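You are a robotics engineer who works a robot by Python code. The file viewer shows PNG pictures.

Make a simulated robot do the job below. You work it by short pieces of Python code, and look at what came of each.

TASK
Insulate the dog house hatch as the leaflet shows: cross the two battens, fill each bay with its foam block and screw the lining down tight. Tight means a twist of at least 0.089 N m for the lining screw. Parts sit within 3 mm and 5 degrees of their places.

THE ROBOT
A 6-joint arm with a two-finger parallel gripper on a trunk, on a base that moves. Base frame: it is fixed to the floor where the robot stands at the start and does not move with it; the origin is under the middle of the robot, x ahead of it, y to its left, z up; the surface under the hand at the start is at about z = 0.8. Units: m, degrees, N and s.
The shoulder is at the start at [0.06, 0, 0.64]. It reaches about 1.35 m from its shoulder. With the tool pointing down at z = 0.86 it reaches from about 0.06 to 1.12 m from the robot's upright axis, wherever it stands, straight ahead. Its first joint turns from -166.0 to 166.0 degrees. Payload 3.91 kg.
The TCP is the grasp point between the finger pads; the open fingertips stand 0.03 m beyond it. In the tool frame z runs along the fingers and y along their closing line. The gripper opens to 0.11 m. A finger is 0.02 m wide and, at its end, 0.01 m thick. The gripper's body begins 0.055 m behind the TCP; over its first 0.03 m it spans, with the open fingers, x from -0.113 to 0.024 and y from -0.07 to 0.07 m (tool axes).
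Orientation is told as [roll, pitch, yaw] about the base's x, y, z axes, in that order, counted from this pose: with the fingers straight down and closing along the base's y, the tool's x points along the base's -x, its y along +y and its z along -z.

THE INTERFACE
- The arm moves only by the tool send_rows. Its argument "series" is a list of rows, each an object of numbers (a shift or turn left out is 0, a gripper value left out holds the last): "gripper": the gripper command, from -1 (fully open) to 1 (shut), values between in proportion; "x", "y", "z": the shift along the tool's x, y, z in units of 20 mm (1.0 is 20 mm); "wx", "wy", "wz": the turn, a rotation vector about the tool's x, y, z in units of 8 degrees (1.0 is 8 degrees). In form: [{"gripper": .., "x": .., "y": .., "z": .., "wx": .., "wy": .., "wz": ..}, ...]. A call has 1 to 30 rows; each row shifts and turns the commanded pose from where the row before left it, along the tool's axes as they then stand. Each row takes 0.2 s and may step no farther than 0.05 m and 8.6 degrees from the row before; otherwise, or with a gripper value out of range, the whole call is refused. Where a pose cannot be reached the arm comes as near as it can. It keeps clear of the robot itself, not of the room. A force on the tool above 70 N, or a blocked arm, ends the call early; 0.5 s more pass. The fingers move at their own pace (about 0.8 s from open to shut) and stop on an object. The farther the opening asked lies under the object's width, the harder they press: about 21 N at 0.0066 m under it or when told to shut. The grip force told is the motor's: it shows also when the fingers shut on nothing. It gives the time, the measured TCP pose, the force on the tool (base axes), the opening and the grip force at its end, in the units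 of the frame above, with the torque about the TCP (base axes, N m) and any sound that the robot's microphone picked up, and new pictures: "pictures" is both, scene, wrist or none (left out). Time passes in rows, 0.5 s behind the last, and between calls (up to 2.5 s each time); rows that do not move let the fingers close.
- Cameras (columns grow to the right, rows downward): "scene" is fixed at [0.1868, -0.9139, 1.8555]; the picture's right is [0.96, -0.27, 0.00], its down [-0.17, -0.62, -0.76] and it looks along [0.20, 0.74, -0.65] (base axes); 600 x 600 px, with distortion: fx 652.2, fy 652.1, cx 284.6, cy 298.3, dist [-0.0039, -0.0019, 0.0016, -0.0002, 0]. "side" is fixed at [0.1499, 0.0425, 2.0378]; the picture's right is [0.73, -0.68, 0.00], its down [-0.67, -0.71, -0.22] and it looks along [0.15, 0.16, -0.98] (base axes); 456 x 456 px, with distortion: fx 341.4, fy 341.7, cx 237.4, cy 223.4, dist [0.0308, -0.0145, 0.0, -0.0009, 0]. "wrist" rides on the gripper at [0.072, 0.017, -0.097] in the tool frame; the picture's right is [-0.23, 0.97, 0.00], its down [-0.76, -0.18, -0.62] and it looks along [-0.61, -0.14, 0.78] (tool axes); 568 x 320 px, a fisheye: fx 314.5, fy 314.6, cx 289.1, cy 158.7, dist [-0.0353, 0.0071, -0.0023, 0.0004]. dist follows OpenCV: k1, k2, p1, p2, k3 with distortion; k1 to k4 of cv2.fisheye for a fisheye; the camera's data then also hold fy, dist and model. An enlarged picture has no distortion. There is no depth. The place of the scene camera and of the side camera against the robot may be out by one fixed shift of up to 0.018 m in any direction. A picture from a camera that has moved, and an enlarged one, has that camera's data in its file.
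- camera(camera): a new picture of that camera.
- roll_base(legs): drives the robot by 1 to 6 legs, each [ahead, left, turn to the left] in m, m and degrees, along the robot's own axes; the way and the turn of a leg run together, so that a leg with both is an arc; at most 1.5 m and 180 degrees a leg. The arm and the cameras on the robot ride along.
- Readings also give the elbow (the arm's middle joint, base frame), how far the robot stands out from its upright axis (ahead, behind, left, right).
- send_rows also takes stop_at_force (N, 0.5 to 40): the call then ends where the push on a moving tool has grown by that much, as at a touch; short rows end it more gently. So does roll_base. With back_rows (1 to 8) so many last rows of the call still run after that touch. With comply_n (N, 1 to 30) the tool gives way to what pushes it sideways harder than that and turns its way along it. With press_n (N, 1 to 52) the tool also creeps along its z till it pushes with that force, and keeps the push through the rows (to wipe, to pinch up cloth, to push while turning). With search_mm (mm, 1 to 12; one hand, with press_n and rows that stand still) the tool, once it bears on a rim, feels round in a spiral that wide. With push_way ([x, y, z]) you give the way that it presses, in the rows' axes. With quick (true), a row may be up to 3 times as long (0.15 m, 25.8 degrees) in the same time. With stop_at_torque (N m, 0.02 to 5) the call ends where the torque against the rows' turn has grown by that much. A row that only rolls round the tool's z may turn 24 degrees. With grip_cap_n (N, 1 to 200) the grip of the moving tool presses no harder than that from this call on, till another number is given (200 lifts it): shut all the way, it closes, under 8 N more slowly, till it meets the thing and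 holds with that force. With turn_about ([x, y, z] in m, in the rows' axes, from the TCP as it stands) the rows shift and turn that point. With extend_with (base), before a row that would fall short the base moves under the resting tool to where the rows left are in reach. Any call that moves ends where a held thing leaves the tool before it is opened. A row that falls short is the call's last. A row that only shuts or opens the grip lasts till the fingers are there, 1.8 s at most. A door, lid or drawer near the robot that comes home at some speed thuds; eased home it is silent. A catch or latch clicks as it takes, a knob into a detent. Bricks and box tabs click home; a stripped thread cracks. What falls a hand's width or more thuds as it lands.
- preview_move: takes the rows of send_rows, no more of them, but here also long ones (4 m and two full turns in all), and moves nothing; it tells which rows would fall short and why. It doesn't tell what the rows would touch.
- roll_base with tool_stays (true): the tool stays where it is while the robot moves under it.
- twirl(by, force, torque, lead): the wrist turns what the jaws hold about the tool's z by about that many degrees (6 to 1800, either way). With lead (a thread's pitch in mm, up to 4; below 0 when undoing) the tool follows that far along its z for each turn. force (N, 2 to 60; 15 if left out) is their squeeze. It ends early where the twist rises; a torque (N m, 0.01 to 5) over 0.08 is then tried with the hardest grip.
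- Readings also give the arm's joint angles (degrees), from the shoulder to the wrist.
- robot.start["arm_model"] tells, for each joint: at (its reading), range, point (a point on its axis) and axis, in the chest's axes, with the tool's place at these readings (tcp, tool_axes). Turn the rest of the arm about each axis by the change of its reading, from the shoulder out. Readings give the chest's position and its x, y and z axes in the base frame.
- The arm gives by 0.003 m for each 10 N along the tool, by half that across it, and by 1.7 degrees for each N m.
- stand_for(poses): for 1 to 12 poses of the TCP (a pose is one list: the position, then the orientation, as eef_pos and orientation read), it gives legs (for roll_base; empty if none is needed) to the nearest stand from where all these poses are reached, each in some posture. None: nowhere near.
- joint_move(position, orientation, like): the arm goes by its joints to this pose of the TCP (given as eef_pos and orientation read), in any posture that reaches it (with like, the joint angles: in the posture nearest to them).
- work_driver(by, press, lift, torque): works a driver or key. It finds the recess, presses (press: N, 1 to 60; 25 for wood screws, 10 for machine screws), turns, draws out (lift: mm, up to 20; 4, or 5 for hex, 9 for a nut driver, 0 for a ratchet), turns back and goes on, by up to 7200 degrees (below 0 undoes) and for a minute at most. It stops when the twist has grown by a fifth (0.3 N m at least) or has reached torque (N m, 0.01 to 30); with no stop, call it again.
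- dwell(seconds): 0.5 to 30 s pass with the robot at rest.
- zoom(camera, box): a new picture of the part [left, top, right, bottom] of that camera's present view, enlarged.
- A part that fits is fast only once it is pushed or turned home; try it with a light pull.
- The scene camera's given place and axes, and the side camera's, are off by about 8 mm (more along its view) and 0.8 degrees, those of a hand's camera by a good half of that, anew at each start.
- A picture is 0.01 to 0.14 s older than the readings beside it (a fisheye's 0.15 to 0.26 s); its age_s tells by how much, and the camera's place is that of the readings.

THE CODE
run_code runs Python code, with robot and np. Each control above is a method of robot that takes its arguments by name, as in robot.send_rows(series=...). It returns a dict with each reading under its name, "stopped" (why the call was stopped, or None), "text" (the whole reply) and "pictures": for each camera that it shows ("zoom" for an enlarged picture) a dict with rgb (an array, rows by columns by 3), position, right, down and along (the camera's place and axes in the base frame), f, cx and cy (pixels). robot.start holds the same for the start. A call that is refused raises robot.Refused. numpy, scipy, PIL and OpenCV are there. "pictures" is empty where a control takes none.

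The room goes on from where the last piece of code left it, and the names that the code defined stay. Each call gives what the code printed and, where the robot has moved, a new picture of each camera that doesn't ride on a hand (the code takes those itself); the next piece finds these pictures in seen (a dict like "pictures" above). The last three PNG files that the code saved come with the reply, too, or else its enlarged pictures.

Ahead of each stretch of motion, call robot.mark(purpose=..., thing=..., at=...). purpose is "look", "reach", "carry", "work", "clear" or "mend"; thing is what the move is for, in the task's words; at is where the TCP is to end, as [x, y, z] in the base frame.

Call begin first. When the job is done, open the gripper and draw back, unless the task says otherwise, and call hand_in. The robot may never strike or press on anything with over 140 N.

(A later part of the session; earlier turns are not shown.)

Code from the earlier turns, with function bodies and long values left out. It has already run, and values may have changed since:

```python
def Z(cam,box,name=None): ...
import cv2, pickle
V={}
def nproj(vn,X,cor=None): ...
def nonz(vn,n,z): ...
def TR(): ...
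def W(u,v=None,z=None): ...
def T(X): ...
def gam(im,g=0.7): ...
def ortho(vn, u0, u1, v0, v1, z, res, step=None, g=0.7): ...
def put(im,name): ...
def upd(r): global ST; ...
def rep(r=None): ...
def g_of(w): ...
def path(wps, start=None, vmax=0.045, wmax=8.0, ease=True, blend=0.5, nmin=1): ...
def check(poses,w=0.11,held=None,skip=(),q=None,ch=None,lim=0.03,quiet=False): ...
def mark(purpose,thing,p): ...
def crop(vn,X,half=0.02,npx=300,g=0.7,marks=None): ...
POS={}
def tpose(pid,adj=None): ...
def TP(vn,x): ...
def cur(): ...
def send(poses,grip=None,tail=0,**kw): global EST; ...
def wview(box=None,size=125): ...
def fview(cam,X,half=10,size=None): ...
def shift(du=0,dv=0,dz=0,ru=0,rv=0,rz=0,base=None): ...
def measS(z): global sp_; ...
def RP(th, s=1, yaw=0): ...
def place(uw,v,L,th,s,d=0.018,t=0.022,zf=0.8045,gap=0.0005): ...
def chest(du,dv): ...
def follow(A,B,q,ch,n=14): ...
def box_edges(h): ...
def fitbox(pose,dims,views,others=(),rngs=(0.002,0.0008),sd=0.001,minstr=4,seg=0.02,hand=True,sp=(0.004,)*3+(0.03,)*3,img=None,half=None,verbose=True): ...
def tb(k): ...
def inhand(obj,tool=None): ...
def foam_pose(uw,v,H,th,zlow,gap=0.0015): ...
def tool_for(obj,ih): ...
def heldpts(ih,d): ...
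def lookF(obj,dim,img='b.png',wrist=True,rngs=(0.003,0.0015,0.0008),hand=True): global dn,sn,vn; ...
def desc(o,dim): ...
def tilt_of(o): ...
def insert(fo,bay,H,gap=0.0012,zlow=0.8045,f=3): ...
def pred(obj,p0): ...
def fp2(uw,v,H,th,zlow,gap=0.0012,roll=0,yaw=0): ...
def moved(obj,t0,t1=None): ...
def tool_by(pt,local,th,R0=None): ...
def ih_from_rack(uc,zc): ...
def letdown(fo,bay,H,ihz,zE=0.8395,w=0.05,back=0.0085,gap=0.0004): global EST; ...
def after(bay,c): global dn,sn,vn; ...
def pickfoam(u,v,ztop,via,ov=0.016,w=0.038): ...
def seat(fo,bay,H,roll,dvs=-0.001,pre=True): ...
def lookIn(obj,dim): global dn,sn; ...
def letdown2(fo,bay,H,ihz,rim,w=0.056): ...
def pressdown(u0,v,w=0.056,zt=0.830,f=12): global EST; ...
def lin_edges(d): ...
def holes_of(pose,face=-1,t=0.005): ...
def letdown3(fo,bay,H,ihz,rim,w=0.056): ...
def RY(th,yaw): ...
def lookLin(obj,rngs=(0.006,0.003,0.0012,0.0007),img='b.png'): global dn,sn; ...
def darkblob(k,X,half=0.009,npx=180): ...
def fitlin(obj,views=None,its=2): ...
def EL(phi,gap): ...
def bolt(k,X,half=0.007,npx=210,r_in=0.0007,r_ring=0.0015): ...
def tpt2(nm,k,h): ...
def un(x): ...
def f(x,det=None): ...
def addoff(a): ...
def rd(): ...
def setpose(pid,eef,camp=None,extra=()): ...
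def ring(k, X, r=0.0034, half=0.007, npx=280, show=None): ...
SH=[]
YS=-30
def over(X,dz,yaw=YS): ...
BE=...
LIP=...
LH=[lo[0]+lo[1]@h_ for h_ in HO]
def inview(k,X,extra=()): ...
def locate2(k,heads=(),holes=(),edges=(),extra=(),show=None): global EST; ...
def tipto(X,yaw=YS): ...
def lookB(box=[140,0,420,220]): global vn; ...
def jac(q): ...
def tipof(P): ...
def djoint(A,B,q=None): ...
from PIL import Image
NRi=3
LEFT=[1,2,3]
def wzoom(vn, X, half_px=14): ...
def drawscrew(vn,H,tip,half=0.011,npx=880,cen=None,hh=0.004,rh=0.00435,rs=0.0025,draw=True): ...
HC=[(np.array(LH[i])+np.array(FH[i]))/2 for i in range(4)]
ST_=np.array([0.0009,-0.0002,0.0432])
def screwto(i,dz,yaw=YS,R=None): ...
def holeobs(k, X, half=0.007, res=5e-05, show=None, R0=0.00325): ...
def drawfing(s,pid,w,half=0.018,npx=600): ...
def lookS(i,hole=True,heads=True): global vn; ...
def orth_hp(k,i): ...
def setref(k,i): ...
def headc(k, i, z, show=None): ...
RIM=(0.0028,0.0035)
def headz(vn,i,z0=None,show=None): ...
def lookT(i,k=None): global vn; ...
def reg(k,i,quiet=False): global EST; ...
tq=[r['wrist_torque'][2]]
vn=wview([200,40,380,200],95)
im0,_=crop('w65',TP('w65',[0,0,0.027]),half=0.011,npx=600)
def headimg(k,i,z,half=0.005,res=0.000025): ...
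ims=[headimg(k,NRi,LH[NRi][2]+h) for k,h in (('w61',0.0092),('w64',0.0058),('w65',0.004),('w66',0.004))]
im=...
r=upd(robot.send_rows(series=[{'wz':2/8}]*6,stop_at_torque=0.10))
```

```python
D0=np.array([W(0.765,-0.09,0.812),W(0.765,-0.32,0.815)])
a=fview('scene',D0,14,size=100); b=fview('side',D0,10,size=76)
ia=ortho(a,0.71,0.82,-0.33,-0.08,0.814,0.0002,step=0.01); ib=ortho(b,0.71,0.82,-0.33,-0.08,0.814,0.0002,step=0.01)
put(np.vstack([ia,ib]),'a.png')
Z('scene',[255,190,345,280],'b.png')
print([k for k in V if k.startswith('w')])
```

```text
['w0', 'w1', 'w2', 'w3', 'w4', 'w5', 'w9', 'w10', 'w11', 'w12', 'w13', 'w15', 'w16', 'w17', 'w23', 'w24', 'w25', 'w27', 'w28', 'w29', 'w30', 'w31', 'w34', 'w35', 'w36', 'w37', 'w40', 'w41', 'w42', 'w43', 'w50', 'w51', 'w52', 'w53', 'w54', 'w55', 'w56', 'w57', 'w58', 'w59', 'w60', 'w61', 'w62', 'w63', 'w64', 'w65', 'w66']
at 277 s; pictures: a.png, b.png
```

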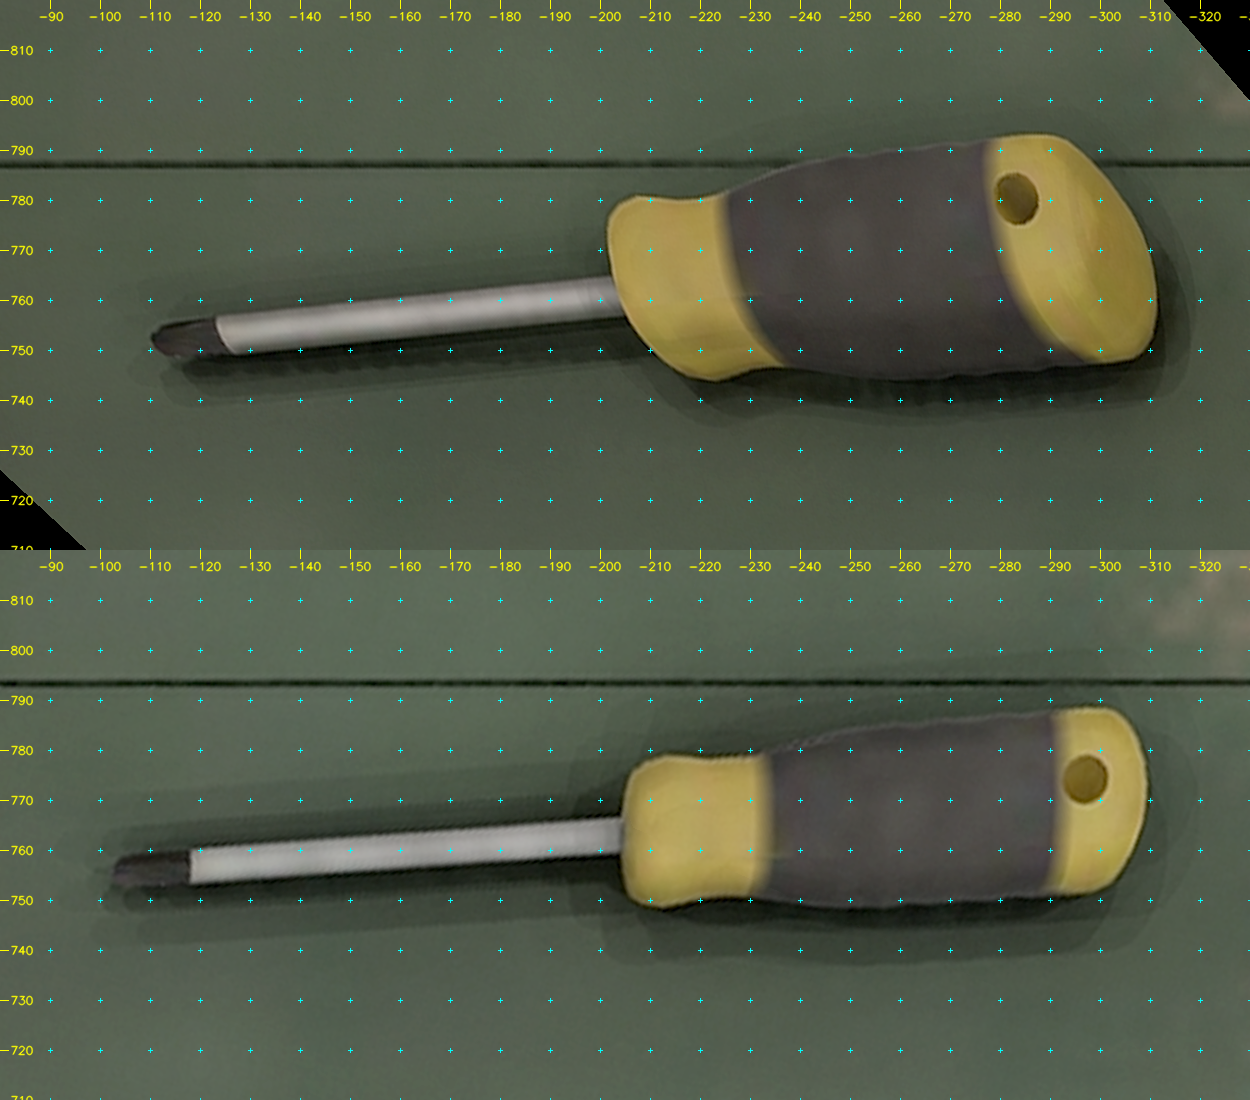

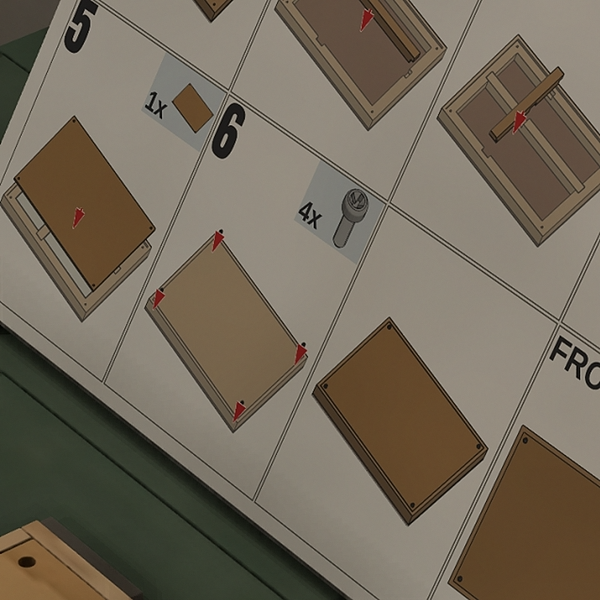

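```python
def goscrew(j,hover=0.004):
    LEFT.remove(j); LEFT.insert(0,j)
    P1=shift(dz=0.028); P3=over(SH[j],hover); P2=over(SH[j],hover+0.022)
    d=np.linalg.norm(P1[0]-P2[0])
    ps=path([P1,P2,P3],vmax=0.04 if d>0.25 else 0.03,blend=[0.6,0.6])
    check(ps,0.02); return ps
ps=goscrew(2)
print([np.round(T(tipof(p))*1e3) for p in ps])
mark('clear','lining screw',shift(dz=0.02)[0])
r=upd(robot.send_rows(series=[{'gripper':g_of(0.020)}])); rep(r)
mark('reach','lining screw',over(SH[2],-0.0045)[0])
r=send(ps,tail=2); lookB()
```

```text
8 rows; q end [ 34.  20.   0.  85.  -0.  74. -26.] min [ 28.  10.   0.  84.  -0.  72. -26.] max [34. 20.  0. 98.  0. 76. 15.] maxstep 8.0
  near: {'fing-frame': (14, 0), 'fing-screws': (17, 7)}
[array([ 306., -199.,  847.]), array([ 305., -218.,  862.]), array([ 305., -244.,  862.]), array([ 305., -271.,  862.]), array([ 304., -298.,  862.]), array([ 304., -325.,  862.]), array([ 304., -337.,  849.]), array([ 304., -337.,  840.])]
t 277.5 stop None | uvz [ 306.9 -199.1  865.2] ori(tab) [  0.1    1.1  -64.29] F(tab) [1.  0.  0.8] Tq [0.02 0.01 0.02] w 0.0205 gf 0.0 q [27.8, 10.6, 0.0, 99.2, 0.2, 71.0, 14.7]
   extra {'mean force': [-0.27, -0.84, 0.07], "joints allow a turn about the tool's z of": [150.0, -180.0]}
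t 279.6 stop None | uvz [ 303.7 -336.5  869. ] ori(tab) [  0.1    0.   -29.79] F(tab) [ 0.6 -0.8  0.2] Tq [-0.04 -0.04 -0.01] w 0.0205 gf 0.1 q [34.3, 20.3, 0.0, 85.2, -0.1, 74.3, -26.3]
   extra {'mean force': [0.15, 0.2, 0.0], "joints allow a turn about the tool's z of": [190.0, -140.0]}
locate2 edges 22 0.07 pts [ 2.1  1.9 -0.6  0.2] adj [-0.98  0.12  2.69] [-0.23  0.12  0.03] sd [0.19 0.15 0.17]
   tip [ 302.92 -337.31  840.74] ori [ -0.14  -0.1  -29.93]
   head in tool [-0.47  0.9  35.51]
at 280 s; pictures: scene, side, a.png
```

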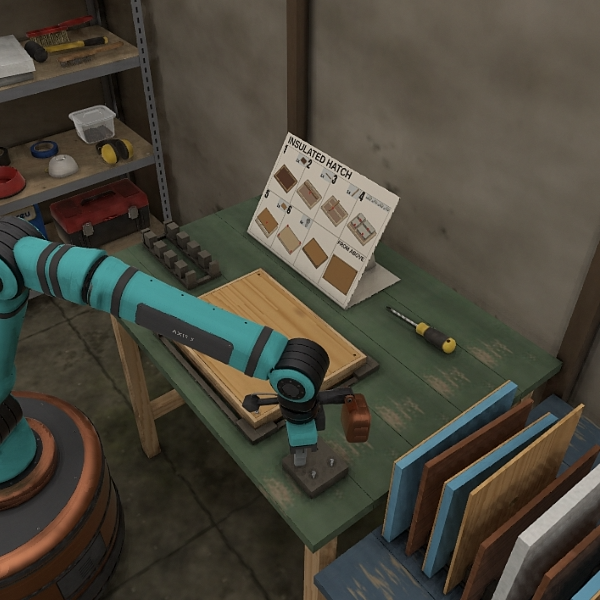

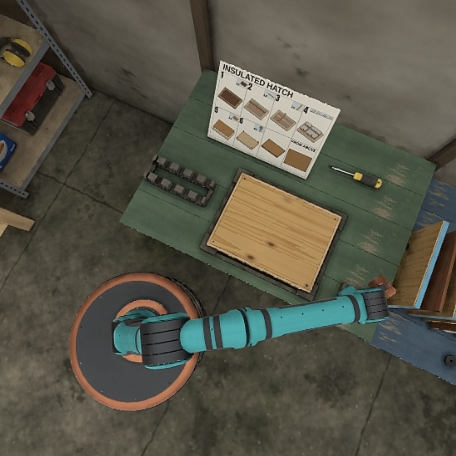

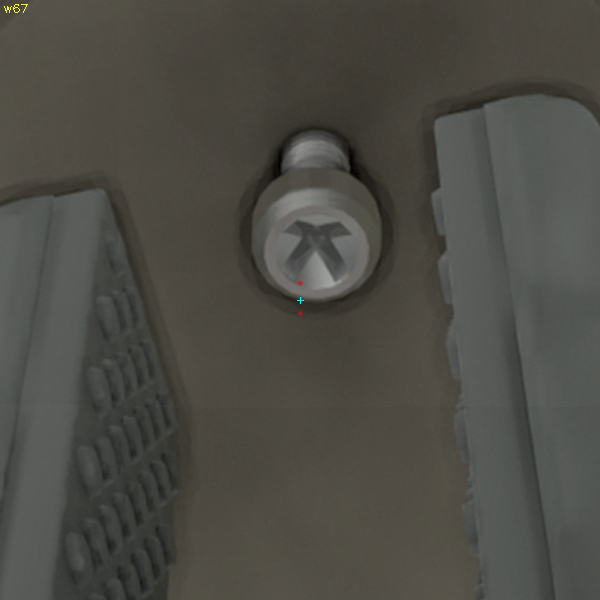

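```python
ring0=ring
def ring(k,X,r=0.0034,half=0.007,npx=280,show=None):
    t=T(X); half=0.007; res=0.00005; im=ortho(k,t[0]-half,t[0]+half,t[1]-half,t[1]+half,t[2],res,g=1).astype(np.float32)[:280,:280]
    g=cv2.GaussianBlur(np.log(im+10),(0,0),1.2); sc=0
    yy,xx=np.mgrid[-75:76,-75:76]; rr=np.hypot(xx,yy)+1e-6; K=np.exp(-((rr-RIM[0]/res)/1.8)**2)+np.exp(-((rr-RIM[1]/res)/1.8)**2)
    for ch in (0,2):
        gx=cv2.Sobel(g[...,ch],cv2.CV_32F,1,0)/8; gy=cv2.Sobel(g[...,ch],cv2.CV_32F,0,1)/8; mag=np.hypot(gx,gy)+1e-6; w_=np.minimum(mag,0.012)
        sc=sc+cv2.filter2D(w_*(gx*gx-gy*gy)/mag**2,-1,(K*(xx*xx-yy*yy)/rr**2).astype(np.float32),borderType=cv2.BORDER_CONSTANT)+cv2.filter2D(w_*2*gx*gy/mag**2,-1,(K*2*xx*yy/rr**2).astype(np.float32),borderType=cv2.BORDER_CONSTANT)
    j=np.unravel_index(np.argmax(sc),sc.shape)
    if show is not None:
        o=gam(im.astype(np.uint8))
        for r_ in RIM: cv2.circle(o,(int(j[1]),int(j[0])),int(round(r_/res)),(255,0,0),1,cv2.LINE_AA)
        show.append(o)
    return nproj(k,W(t[0]+half-j[0]*res,t[1]+half-j[1]*res,t[2])),sc[j]
def lookB(box=[60,0,500,220]):
    global vn
    vn=wview(box,100); sh=[]; locate2(vn,[SH[i] for i in LEFT],[],BE+LIP,show=sh)
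    p,R=cur(); h=R.T@(SH[LEFT[0]]-p); print('   head in tool',np.round(h*1e3,2),' head-tip uvz',np.round(T(SH[LEFT[0]]-tipof(cur()))*1e3,2))
    im=drawscrew(vn,h,h+[0,0,0.0131],npx=600,half=0.014,cen=[0,0,0.03]); put(im,'a.png'); return h
h=lookB()
d=T(SH[2]-tipof(cur()))
P=shift(du=d[0]*0.7,dv=d[1]*0.7,dz=(d[2]-0.0045)*0.94); A=cur(); print(np.round(djoint(A,P),3))
r=send(path([P],vmax=0.006),tail=2); h=lookB(); print('actual',np.round(djoint(A,cur()),3))
```

```text
locate2 edges 22 0.04 pts [-0.2  0.5] adj [-1.09 -0.11  2.01] [-0.01  0.08  0.07] sd [0.14 0.1  0.22]
   tip [ 302.84 -337.42  840.06] ori [  0.07  -0.02 -29.89]
   head in tool [-0.5   1.01 34.84]  head-tip uvz [ 0.94  0.63 -4.54]
[-0.054  0.159  0.669 -0.001 -0.829  0.056]
t 280.7 stop None | uvz [ 304.1 -336.4  862.4] ori(tab) [  0.1    0.   -29.79] F(tab) [-0.1  0.5 -1. ] Tq [ 0.01 -0.03 -0.02] w 0.0205 gf 0.1 q [34.2, 20.5, 0.0, 85.8, -0.1, 73.4, -26.2]
   extra {'mean force': [0.34, -0.52, 0.18], "joints allow a turn about the tool's z of": [190.0, -140.0]}
locate2 edges 19 0.04 pts [0.  0.3] adj [-0.43 -0.33  1.  ] [ 0.01 -0.01  0.03] sd [0.12 0.08 0.2 ]
   tip [ 303.64 -337.29  831.39] ori [  0.09  -0.15 -29.93]
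   head in tool [ 0.12  0.52 26.17]  head-tip uvz [0.14 0.51 4.13]
actual [-0.028  0.165  0.682  0.074 -0.955  0.052]
at 281 s; pictures: scene, side, a.png
```

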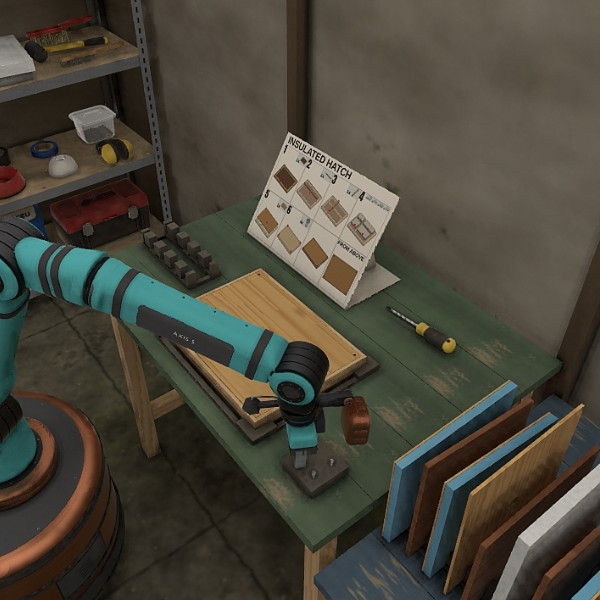

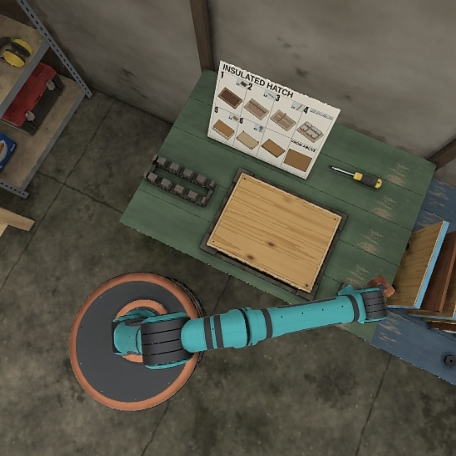

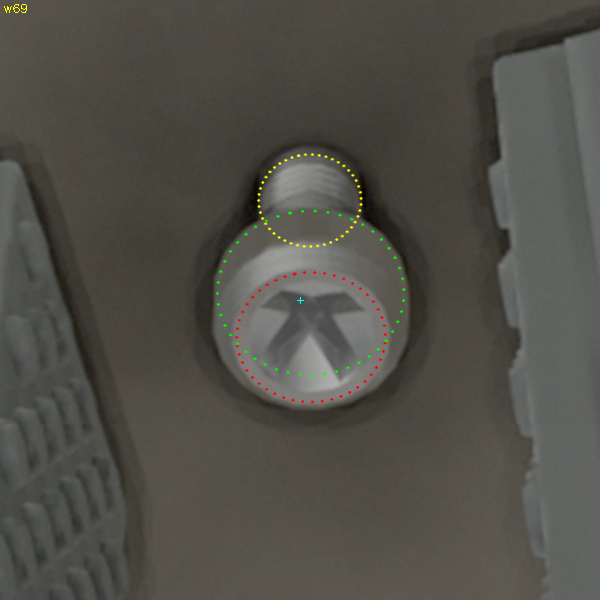

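```python
def grab():
    global ST_
    r=upd(robot.send_rows(series=[{'gripper':1.0}])); rep(r)
    k=wview([60,0,500,220],100); locate2(k,[SH[i] for i in LEFT[1:]],[],BE+LIP); p,R=cur(); h=R.T@(SH[LEFT[0]]-p)
    ST_=np.array([h[0],-0.0002,h[2]+0.018]); print('screw tip in tool',np.round(ST_*1e3,2),'h',np.round(h*1e3,2))
    put(drawscrew(k,ST_-[0,0,0.018],ST_-[0,0,0.0049],npx=600,half=0.014,cen=[0,0,0.038]),'c.png'); return k
def carry(i,yaw=YS,hover=0.009):
    P1=shift(dz=0.011); P2=shift(dz=0.045); P4=screwto(i,hover,yaw); P3=screwto(i,hover+0.022,yaw)
    ps=path([P1],vmax=0.006,ease=False)+path([P2,P3,P4],start=P1,vmax=0.04,blend=[0.7,0.7])
    q=check(ps,0.008); print([np.round(T(tipof(p))*1e3).tolist() for p in ps])
    sw=[screwto(i,-0.013,yaw+a) for a in list(range(0,61,10))+list(range(50,-131,-10))]; check(sw,0.016,q=q,skip=('frame',),lim=0.06)
    return ps
grab(); ps=carry(0)
```

```text
t 281.3 stop None | uvz [ 303.9 -336.6  861.3] ori(tab) [  0.2    0.   -29.79] F(tab) [-0.2  0.1 -0.6] Tq [ 0.01 -0.   -0.01] w 0.0081 gf 21.0 q [34.3, 20.5, 0.0, 85.7, -0.1, 73.6, -26.2]
   extra {'mean force': [0.27, -0.19, 0.24], "joints allow a turn about the tool's z of": [190.0, -140.0]}
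locate2 edges 23 0.03 pts [] adj [0.1  0.02 0.49] [-0.01 -0.01  0.02] sd [0.15 0.14 0.25]
   tip [ 303.54 -337.47  831.01] ori [  0.19  -0.13 -29.93]
screw tip in tool [ 0.12 -0.2  43.79] h [ 0.12  0.73 25.79]
19 rows; q end [-10.  14.   0.  93.  -0.  73.  18.] min [-10.  11.   0.  83.  -0.  73. -26.] max [34. 20.  0. 95. -0. 77. 18.] maxstep 3.0
  near: {'fing-screws': (14, 0), 'fing-frame': (23, 18)}
[[304.0, -337.0, 837.0], [304.0, -337.0, 842.0], [304.0, -336.0, 861.0], [319.0, -308.0, 876.0], [337.0, -274.0, 876.0], [355.0, -239.0, 876.0], [373.0, -205.0, 876.0], [392.0, -171.0, 876.0], [410.0, -136.0, 877.0], [428.0, -102.0, 877.0], [446.0, -68.0, 877.0], [464.0, -33.0, 877.0], [482.0, 1.0, 877.0], [500.0, 36.0, 877.0], [518.0, 70.0, 877.0], [537.0, 104.0, 877.0], [555.0, 139.0, 877.0], [567.0, 161.0, 869.0], [567.0, 162.0, 855.0]]
26 rows; q end [ -9.  14.   0.  95.  -0.  71. 148.] min [-10.  14.   0.  95.  -0.  71. -42.] max [ -9.  14.   0.  95.  -0.  71. 148.] maxstep 10.0
  near: {'orange-leaflet': (33, 1), 'fing-table': (36, 0), 'fing-jig': (23, 0)}
at 281 s; pictures: scene, side, c.png
```

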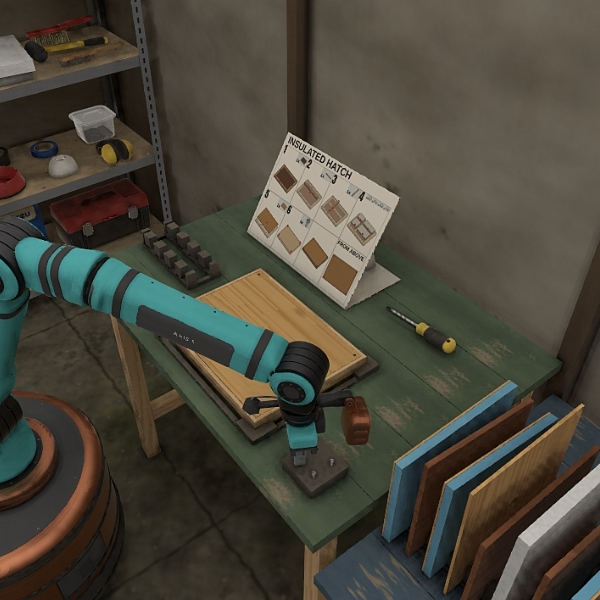

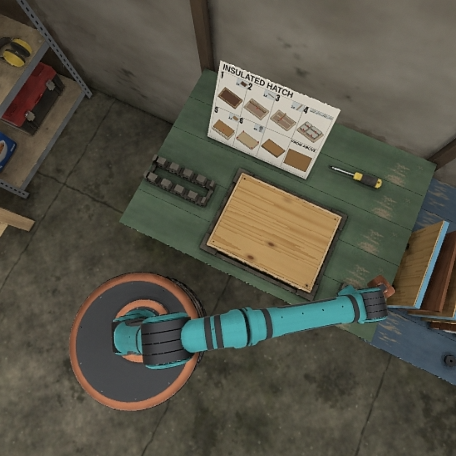

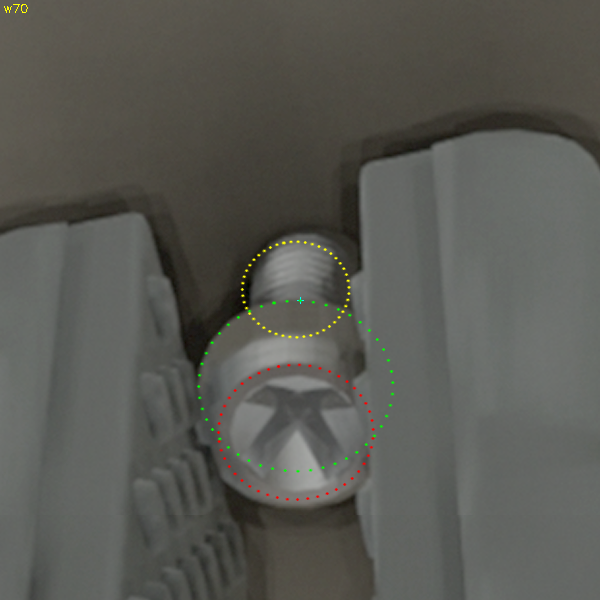

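```python
mark('carry','lining screw',screwto(0,-0.0067)[0])
r=send(ps,tail=2); LEFT.pop(0); print(LEFT)
lookS(0)
p_=V[vn]['tiles'][-1]; Image.fromarray(p_['rgb']).resize((1136,640),Image.LANCZOS).save('c.png')
```

```text
t 285.6 stop None | uvz [568.8 162.8 886.8] ori(tab) [  0.2    0.   -29.79] F(tab) [0.4 0.6 0.2] Tq [-0.02 -0.    0.  ] w 0.0081 gf 20.8 q [-9.2, 13.6, 0.0, 93.2, -0.1, 73.2, 17.2]
   extra {'mean force': [-0.05, 0.4, -0.26], "joints allow a turn about the tool's z of": [150.0, -190.0]}
[1, 3]
locate2 edges 6 0.17 pts [-0.7  0.1] adj [ 0.14 -0.93 -0.06] [ 0.06 -0.02  0.03] sd [0.24 0.11 0.49]
   tip [568.61 161.58 854.78] ori [  0.28  -0.08 -29.92]
   screw tip - hole (uvz) [ 1.64 -0.54  8.55]  axis-hole [ 1.84 -0.43  8.55]
at 286 s; pictures: scene, side, a.png, b.png, c.png
```

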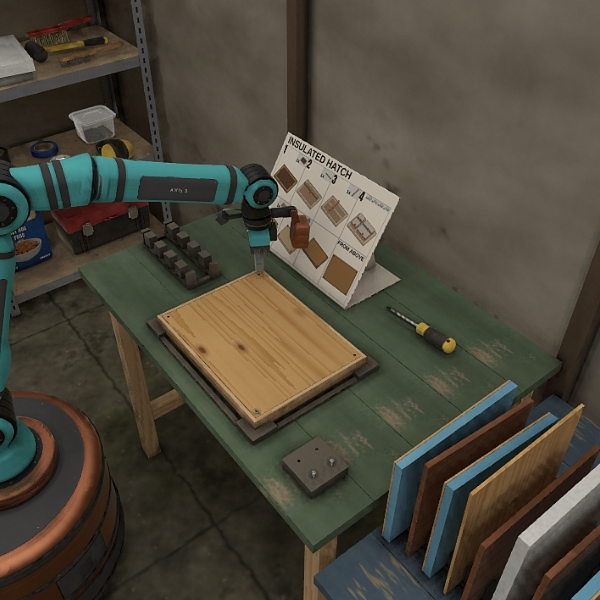

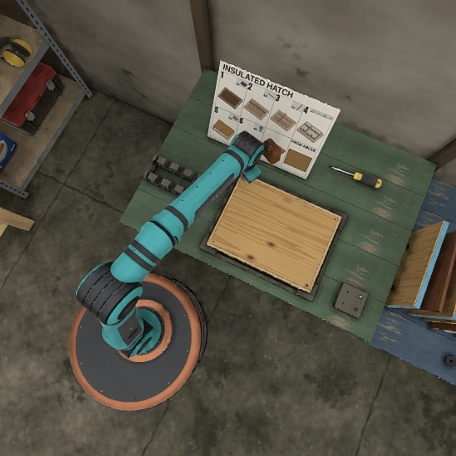

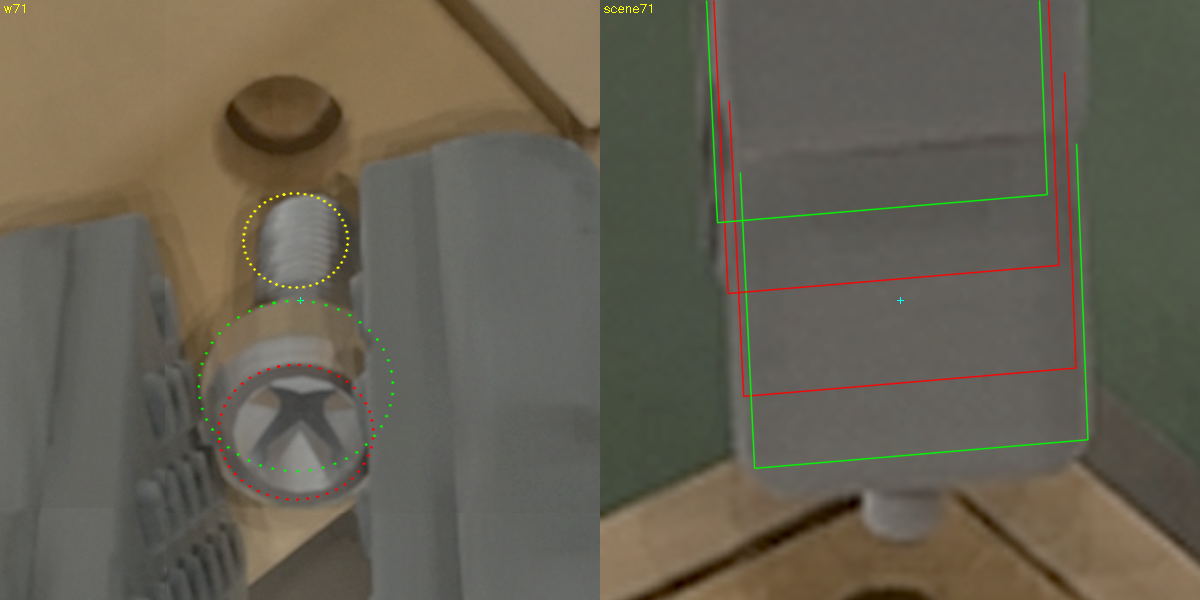

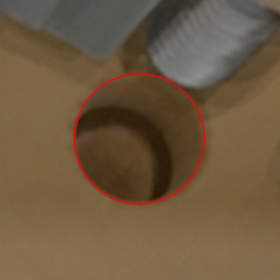

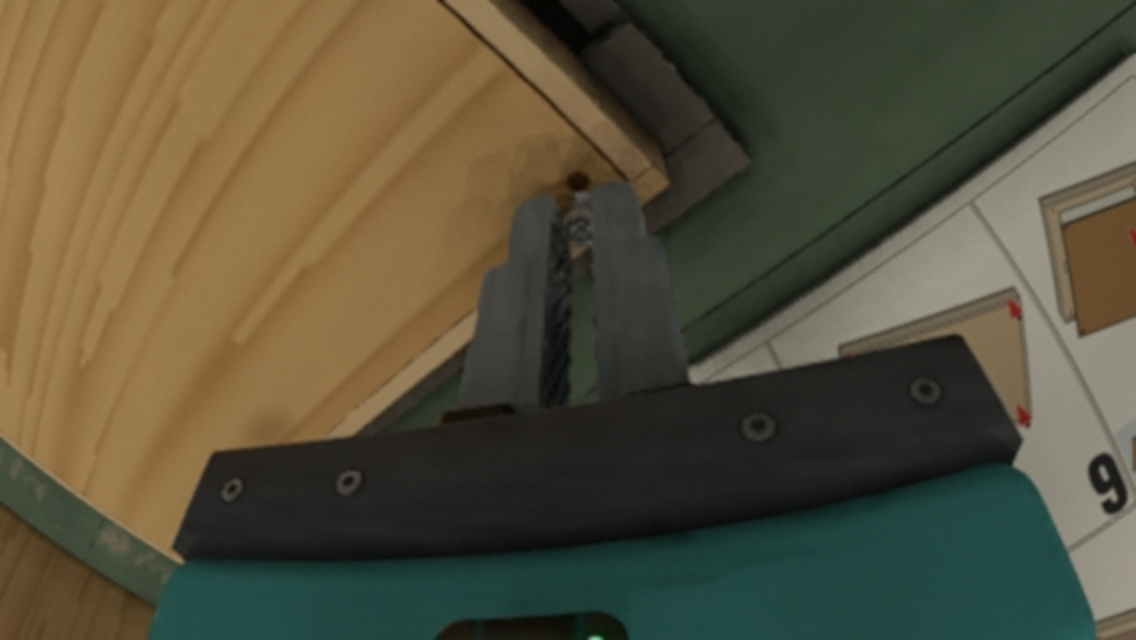

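```python
setref(vn,0); ST_[1]=0.00025
def lookS(i,hole=True,heads=True):
    global vn
    vn=wview([0,0,568,230],110); sh=[]; locate2(vn,[SH[j] for j in LEFT] if heads else [],[LH[i]] if hole else [],LIP+BE,show=sh)
    p,R=cur(); d=T(p+R@ST_-HC[i]); print('   screw tip - hole (uvz)',np.round(d*1e3,2),' axis-hole',np.round(T(p+R@[0,0,ST_[2]]-HC[i])*1e3,2))
    a=drawscrew(vn,ST_*[1,0,1]-[0,0.0001,0.018],ST_,npx=600,half=0.014,cen=[0,0,0.038])
    s=fview('scene',LH[i],20); b,(n0,res)=crop(s,LH[i]+[0,0,0.003],half=0.014,npx=600); an=np.linspace(0,2*np.pi,36); C_=np.c_[np.cos(an),np.sin(an),0*an]
    for X,col in ((LH[i]+0.00325*C_,(255,0,0)),(p+R@ST_+0.0025*C_,(255,255,0))):
        for x in (nproj(s,X)-n0)/res: cv2.circle(b,(int(x[0]*16),int(x[1]*16)),14,col,-1,cv2.LINE_AA,4)
    put(np.hstack([a,b]),'a.png')
    if sh: put(np.hstack(sh),'b.png')
    return d
P=shift(du=-0.0015,dv=0.0001,dz=-0.0058); A=cur(); print(np.round(djoint(A,P),3))
r=send(path([P],vmax=0.004),tail=2); d=lookS(0); print('actual',np.round(djoint(A,cur()),3))
```

```text
[ 0.02  -0.025  0.652 -0.    -0.627 -0.019]
t 286.7 stop None | uvz [566.  162.3 878.8] ori(tab) [  0.2    0.   -29.79] F(tab) [0.5 1.  0.3] Tq [-0.01 -0.04 -0.02] w 0.0081 gf 21.1 q [-9.2, 13.5, 0.0, 93.9, -0.1, 72.5, 17.2]
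   extra {'mean force': [-0.16, -0.28, -0.63], "joints allow a turn about the tool's z of": [150.0, -190.0]}
locate2 edges 9 0.09 pts [ 0.2 -0.2] adj [ 0.23 -0.26  0.39] [-0.05  0.02  0.01] sd [0.25 0.09 0.51]
   tip [566.66 161.96 848.57] ori [  0.14  -0.16 -29.97]
   screw tip - hole (uvz) [-0.09  0.18  2.34]  axis-hole [-0.11 -0.09  2.34]
actual [-0.044 -0.07   0.757 -0.165 -0.719  0.143]
at 287 s; pictures: scene, side, a.png, b.png
```

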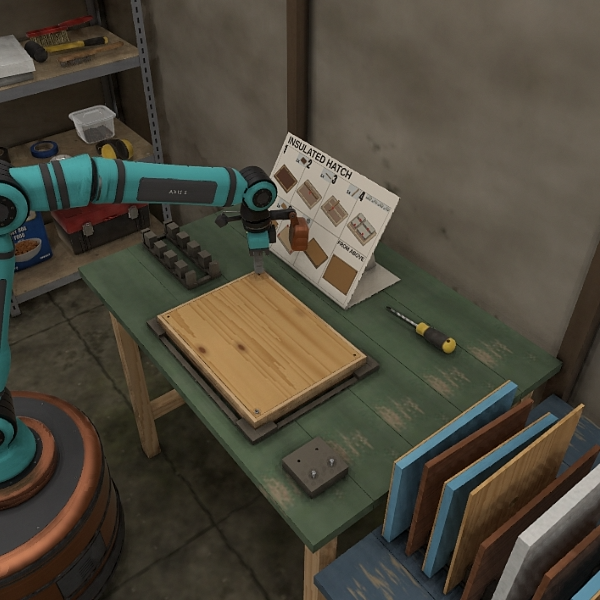

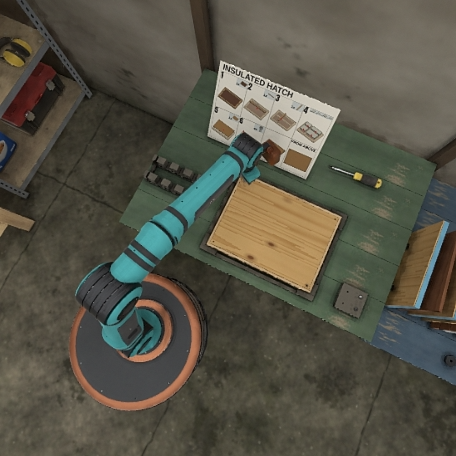

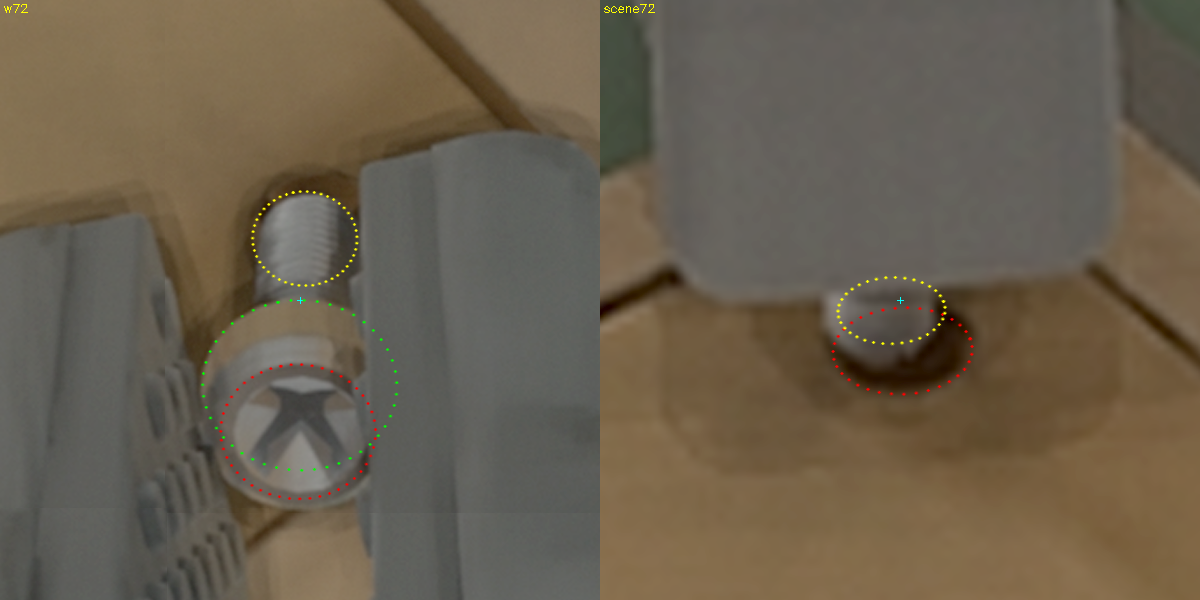

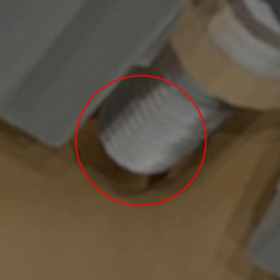

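```python
def feed(du,dv,depth,F=3.0):
    n=int(np.ceil(depth/0.0008))
    ps=[shift(du,dv,-0.0003)]+[shift(du,dv,-0.0003-0.0008*k) for k in range(1,n+1)]
    return send(ps,stop_at_force=F)
r=feed(0.0002,-0.00035,0.0105); d=lookS(0,hole=False)
```

```text
t 289.8 stop stopped in row 13: the force on the tool changed by as much as was asked; the commanded pose now lies on the row's line, as far along as the tool got | uvz [566.1 163.7 871.5] ori(tab) [  0.1    0.   -29.79] F(tab) [-0.7 -1.5 -0.3] Tq [-0.01 -0.02  0.  ] w 0.0081 gf 20.5 q [-9.2, 13.7, 0.0, 94.6, -0.1, 71.6, 17.2]
   extra {"joints allow a turn about the tool's z of": [150.0, -190.0], 'stopped in row 13': "the force on the tool changed by as much as was asked; the commanded pose now lies on the row's line, as far along as the tool got"}
locate2 edges 9 0.04 pts [] adj [-0.   -0.26  0.07] [-0.    0.01 -0.  ] sd [0.61 0.29 0.42]
   tip [565.93 162.45 839.87] ori [  0.1   -0.08 -29.95]
   screw tip - hole (uvz) [-0.84  0.68 -6.36]  axis-hole [-0.86  0.4  -6.36]
at 290 s; pictures: scene, side, a.png
```

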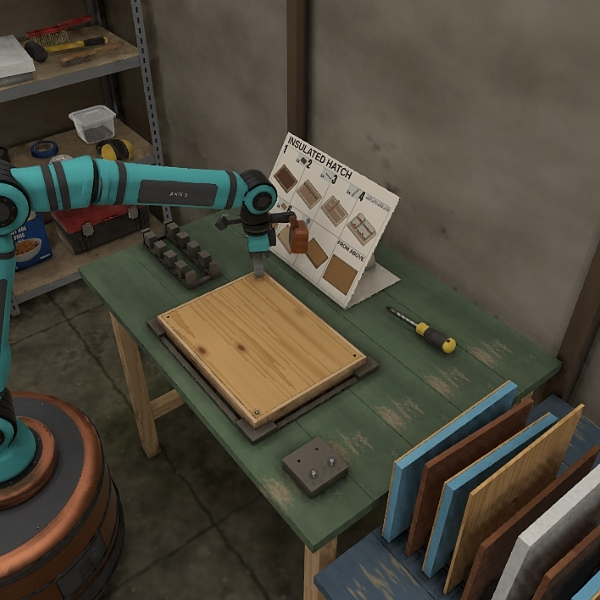

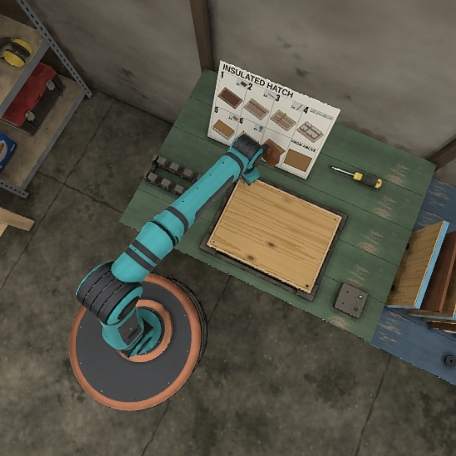

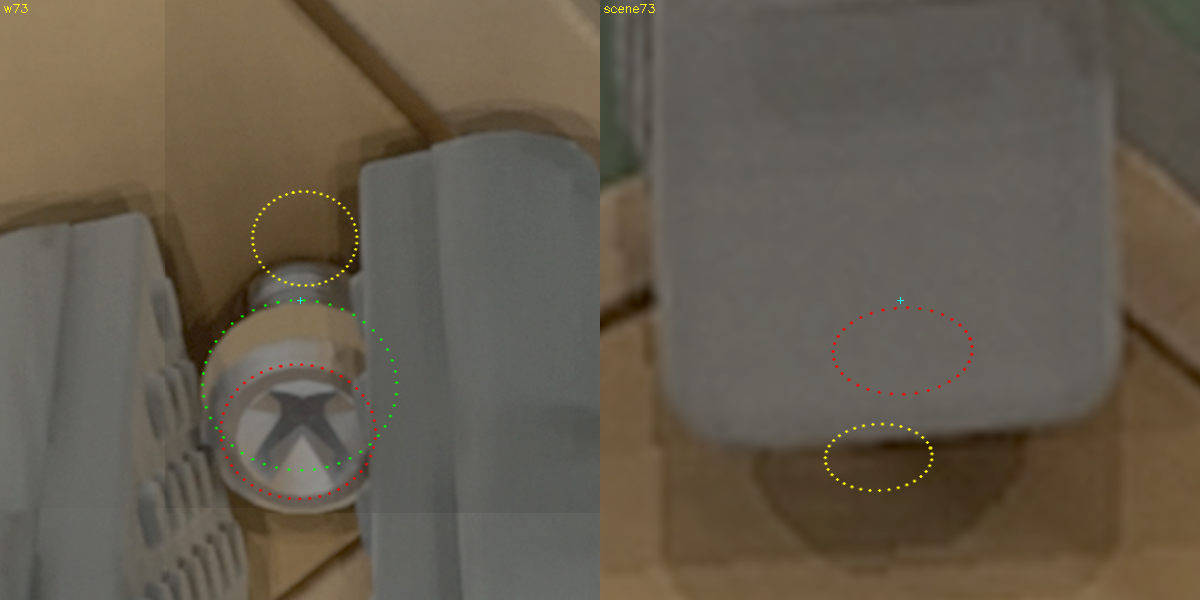

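```python
mark('work','lining screw',over(LH[0],0.001)[0])
r=upd(robot.twirl(by=720,lead=1.7,force=15)); EST=rd(); rep(r)
Y=lookT(0)
```

```text
t 331.6 stop None | uvz [566.1 162.6 867.9] ori(tab) [ -0.     0.1  -30.39] F(tab) [0.3 0.1 0. ] Tq [ 0.   -0.02  0.  ] w 0.0151 gf 0.0 q [-9.1, 13.8, 0.0, 94.8, -0.2, 71.4, 17.7]
   extra {'mean force': [0.0, 0.08, -0.24], 'fingers rolled': 720.0, 'strokes': 6}
locate2 edges 9 0.03 pts [] adj [0.   0.16 0.18] [-0.02  0.01  0.  ] sd [0.6  0.3  0.44]
   tip [565.57 161.81 836.59] ori [ -0.02   0.02 -30.52]
   reg shift [-0.59 -0.1 ] match [0.98 0.89]
   head top over lining 6.27 miss [-0.62 -0.68] score 39.2 head in tool [-0.95  0.35 27.88] tips over lining 3.84
   axis - hole [-1.62 -0.49]
at 332 s; pictures: scene, side, a.png
```

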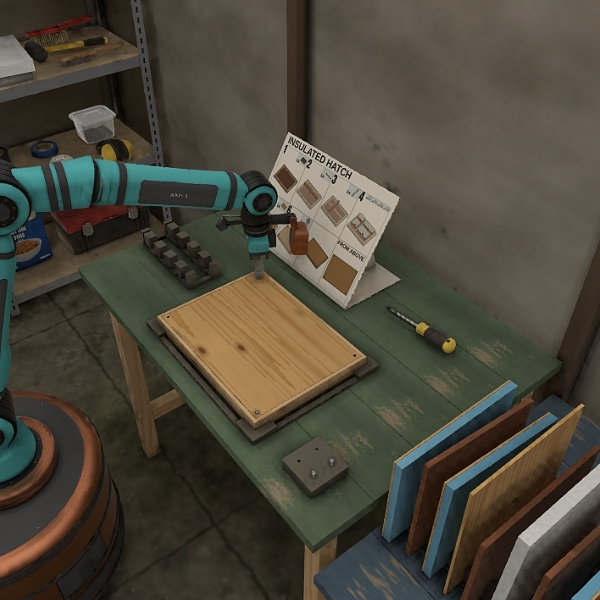

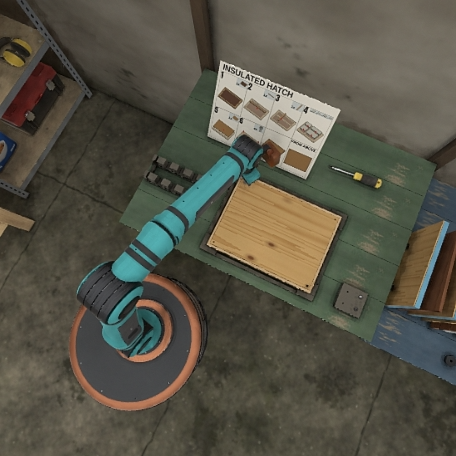

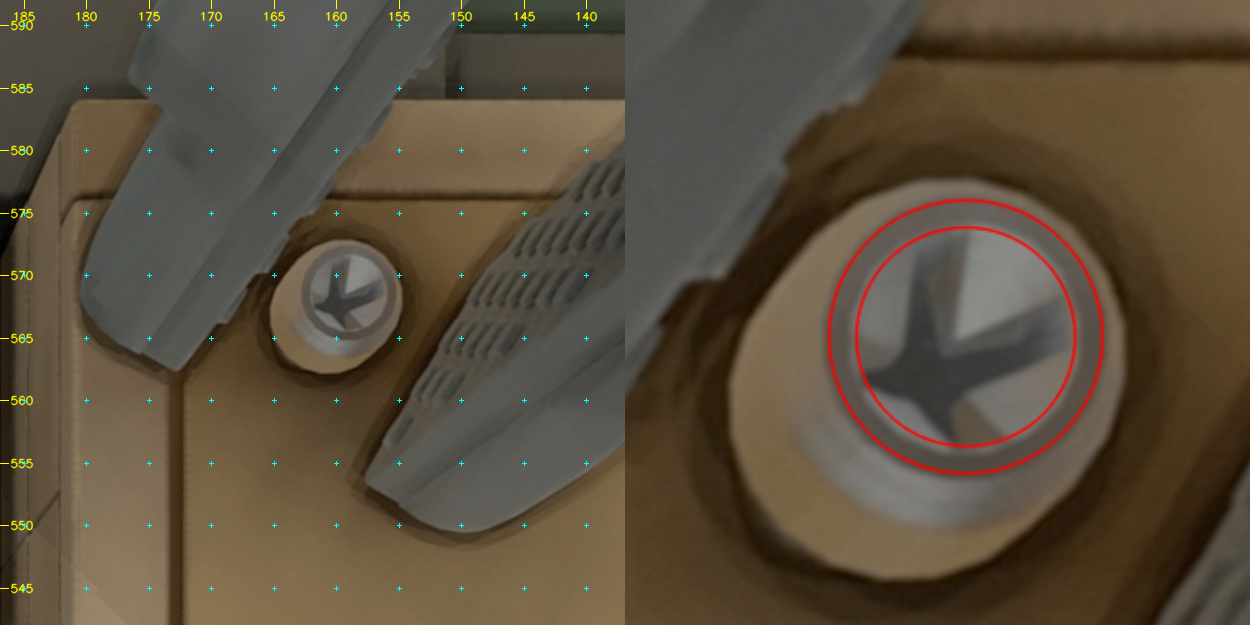

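```python
POS[V[vn]['pid']]['adj']=POS[V[vn]['pid']]['adj']+np.r_[TR()@np.array([0.0013,0,0]),0,0,0]; EST=tpose(V[vn]['pid']); Y=headz(vn,0); setref(vn,0)
A=cur(); P=shift(dv=0.0002,dz=0.0009); print(np.round(djoint(A,P),3))
r=send([P],tail=2); Y=lookT(0); print('actual',np.round(djoint(A,cur()),3))
```

```text
head top over lining 7.9 miss [-0.02 -0.03] score 45.6 head in tool [-0.02  0.55 26.25] tips over lining 3.84
[-0.016 -0.025 -0.063  0.     0.088  0.016]
t 332.3 stop None | uvz [566.4 163.  868.2] ori(tab) [ -0.     0.1  -30.39] F(tab) [0.4 0.4 0.7] Tq [ 0.01 -0.03 -0.02] w 0.0151 gf 0.2 q [-9.2, 13.8, 0.0, 94.8, -0.2, 71.5, 17.7]
   extra {'mean force': [0.41, 0.56, -0.08], "joints allow a turn about the tool's z of": [150.0, -190.0]}
locate2 edges 9 0.03 pts [] adj [0.   0.15 0.18] [-0.02  0.01  0.  ] sd [0.6  0.3  0.44]
   tip [565.92 162.15 836.88] ori [ -0.02   0.02 -30.52]
   reg shift [ 0.64 -0.1 ] match [0.95 0.97]
   head top over lining 7.83 miss [-0.02 -0.02] score 45.7 head in tool [ 0.05  0.11 26.61] tips over lining 4.13
   axis - hole [-0.04 -0.15]
actual [-0.031  0.013 -0.048  0.001  0.036  0.031]
at 332 s; pictures: scene, side, a.png
```

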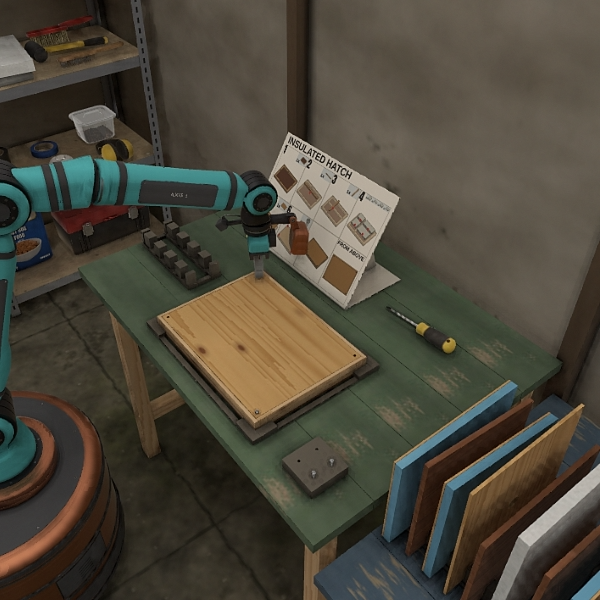

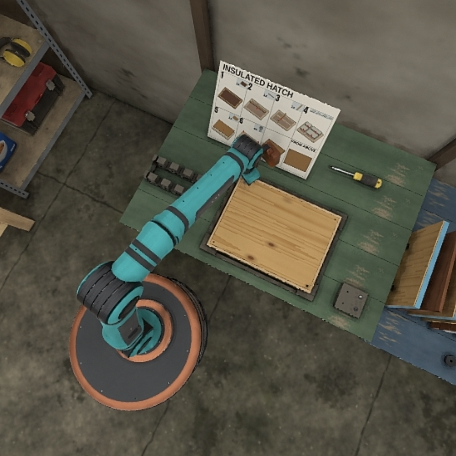

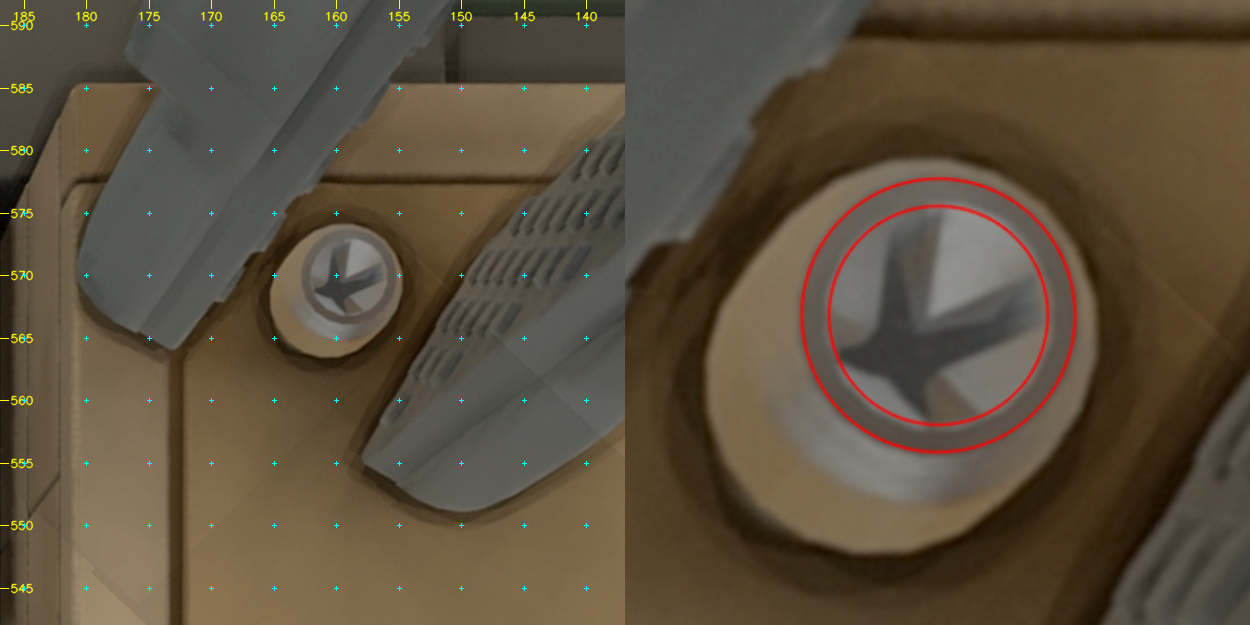

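```python
r=upd(robot.twirl(by=840,lead=1.4,force=15)); EST=rd(); rep(r)
Y=lookT(0)
```

```text
t 376.0 stop None | uvz [567.2 163.3 865.9] ori(tab) [   0.6     0.3  -151.99] F(tab) [1.1 1.3 0.5] Tq [ 0.02 -0.03 -0.02] w 0.0159 gf 0.0 q [-9.3, 13.7, 0.0, 95.3, -0.3, 70.5, 139.5]
   extra {'mean force': [0.27, 0.12, 0.13], 'fingers rolled': 840.0, 'strokes': 6}
locate2 edges 16 0.07 pts [] adj [ 0.94 -0.22 -0.07] [0.01 0.   0.07] sd [0.31 0.63 0.43]
   tip [567.45 162.36 833.64] ori [   0.62    0.33 -152.12]
   reg shift [0.21 0.46] match [0.57 0.14]
   head top over lining 3.66 miss [ 0.02 -0.06] score 44.6 head in tool [-1.23  0.15 27.53] tips over lining 0.89
   axis - hole [1.06 0.62]
at 376 s; pictures: scene, side, a.png
```

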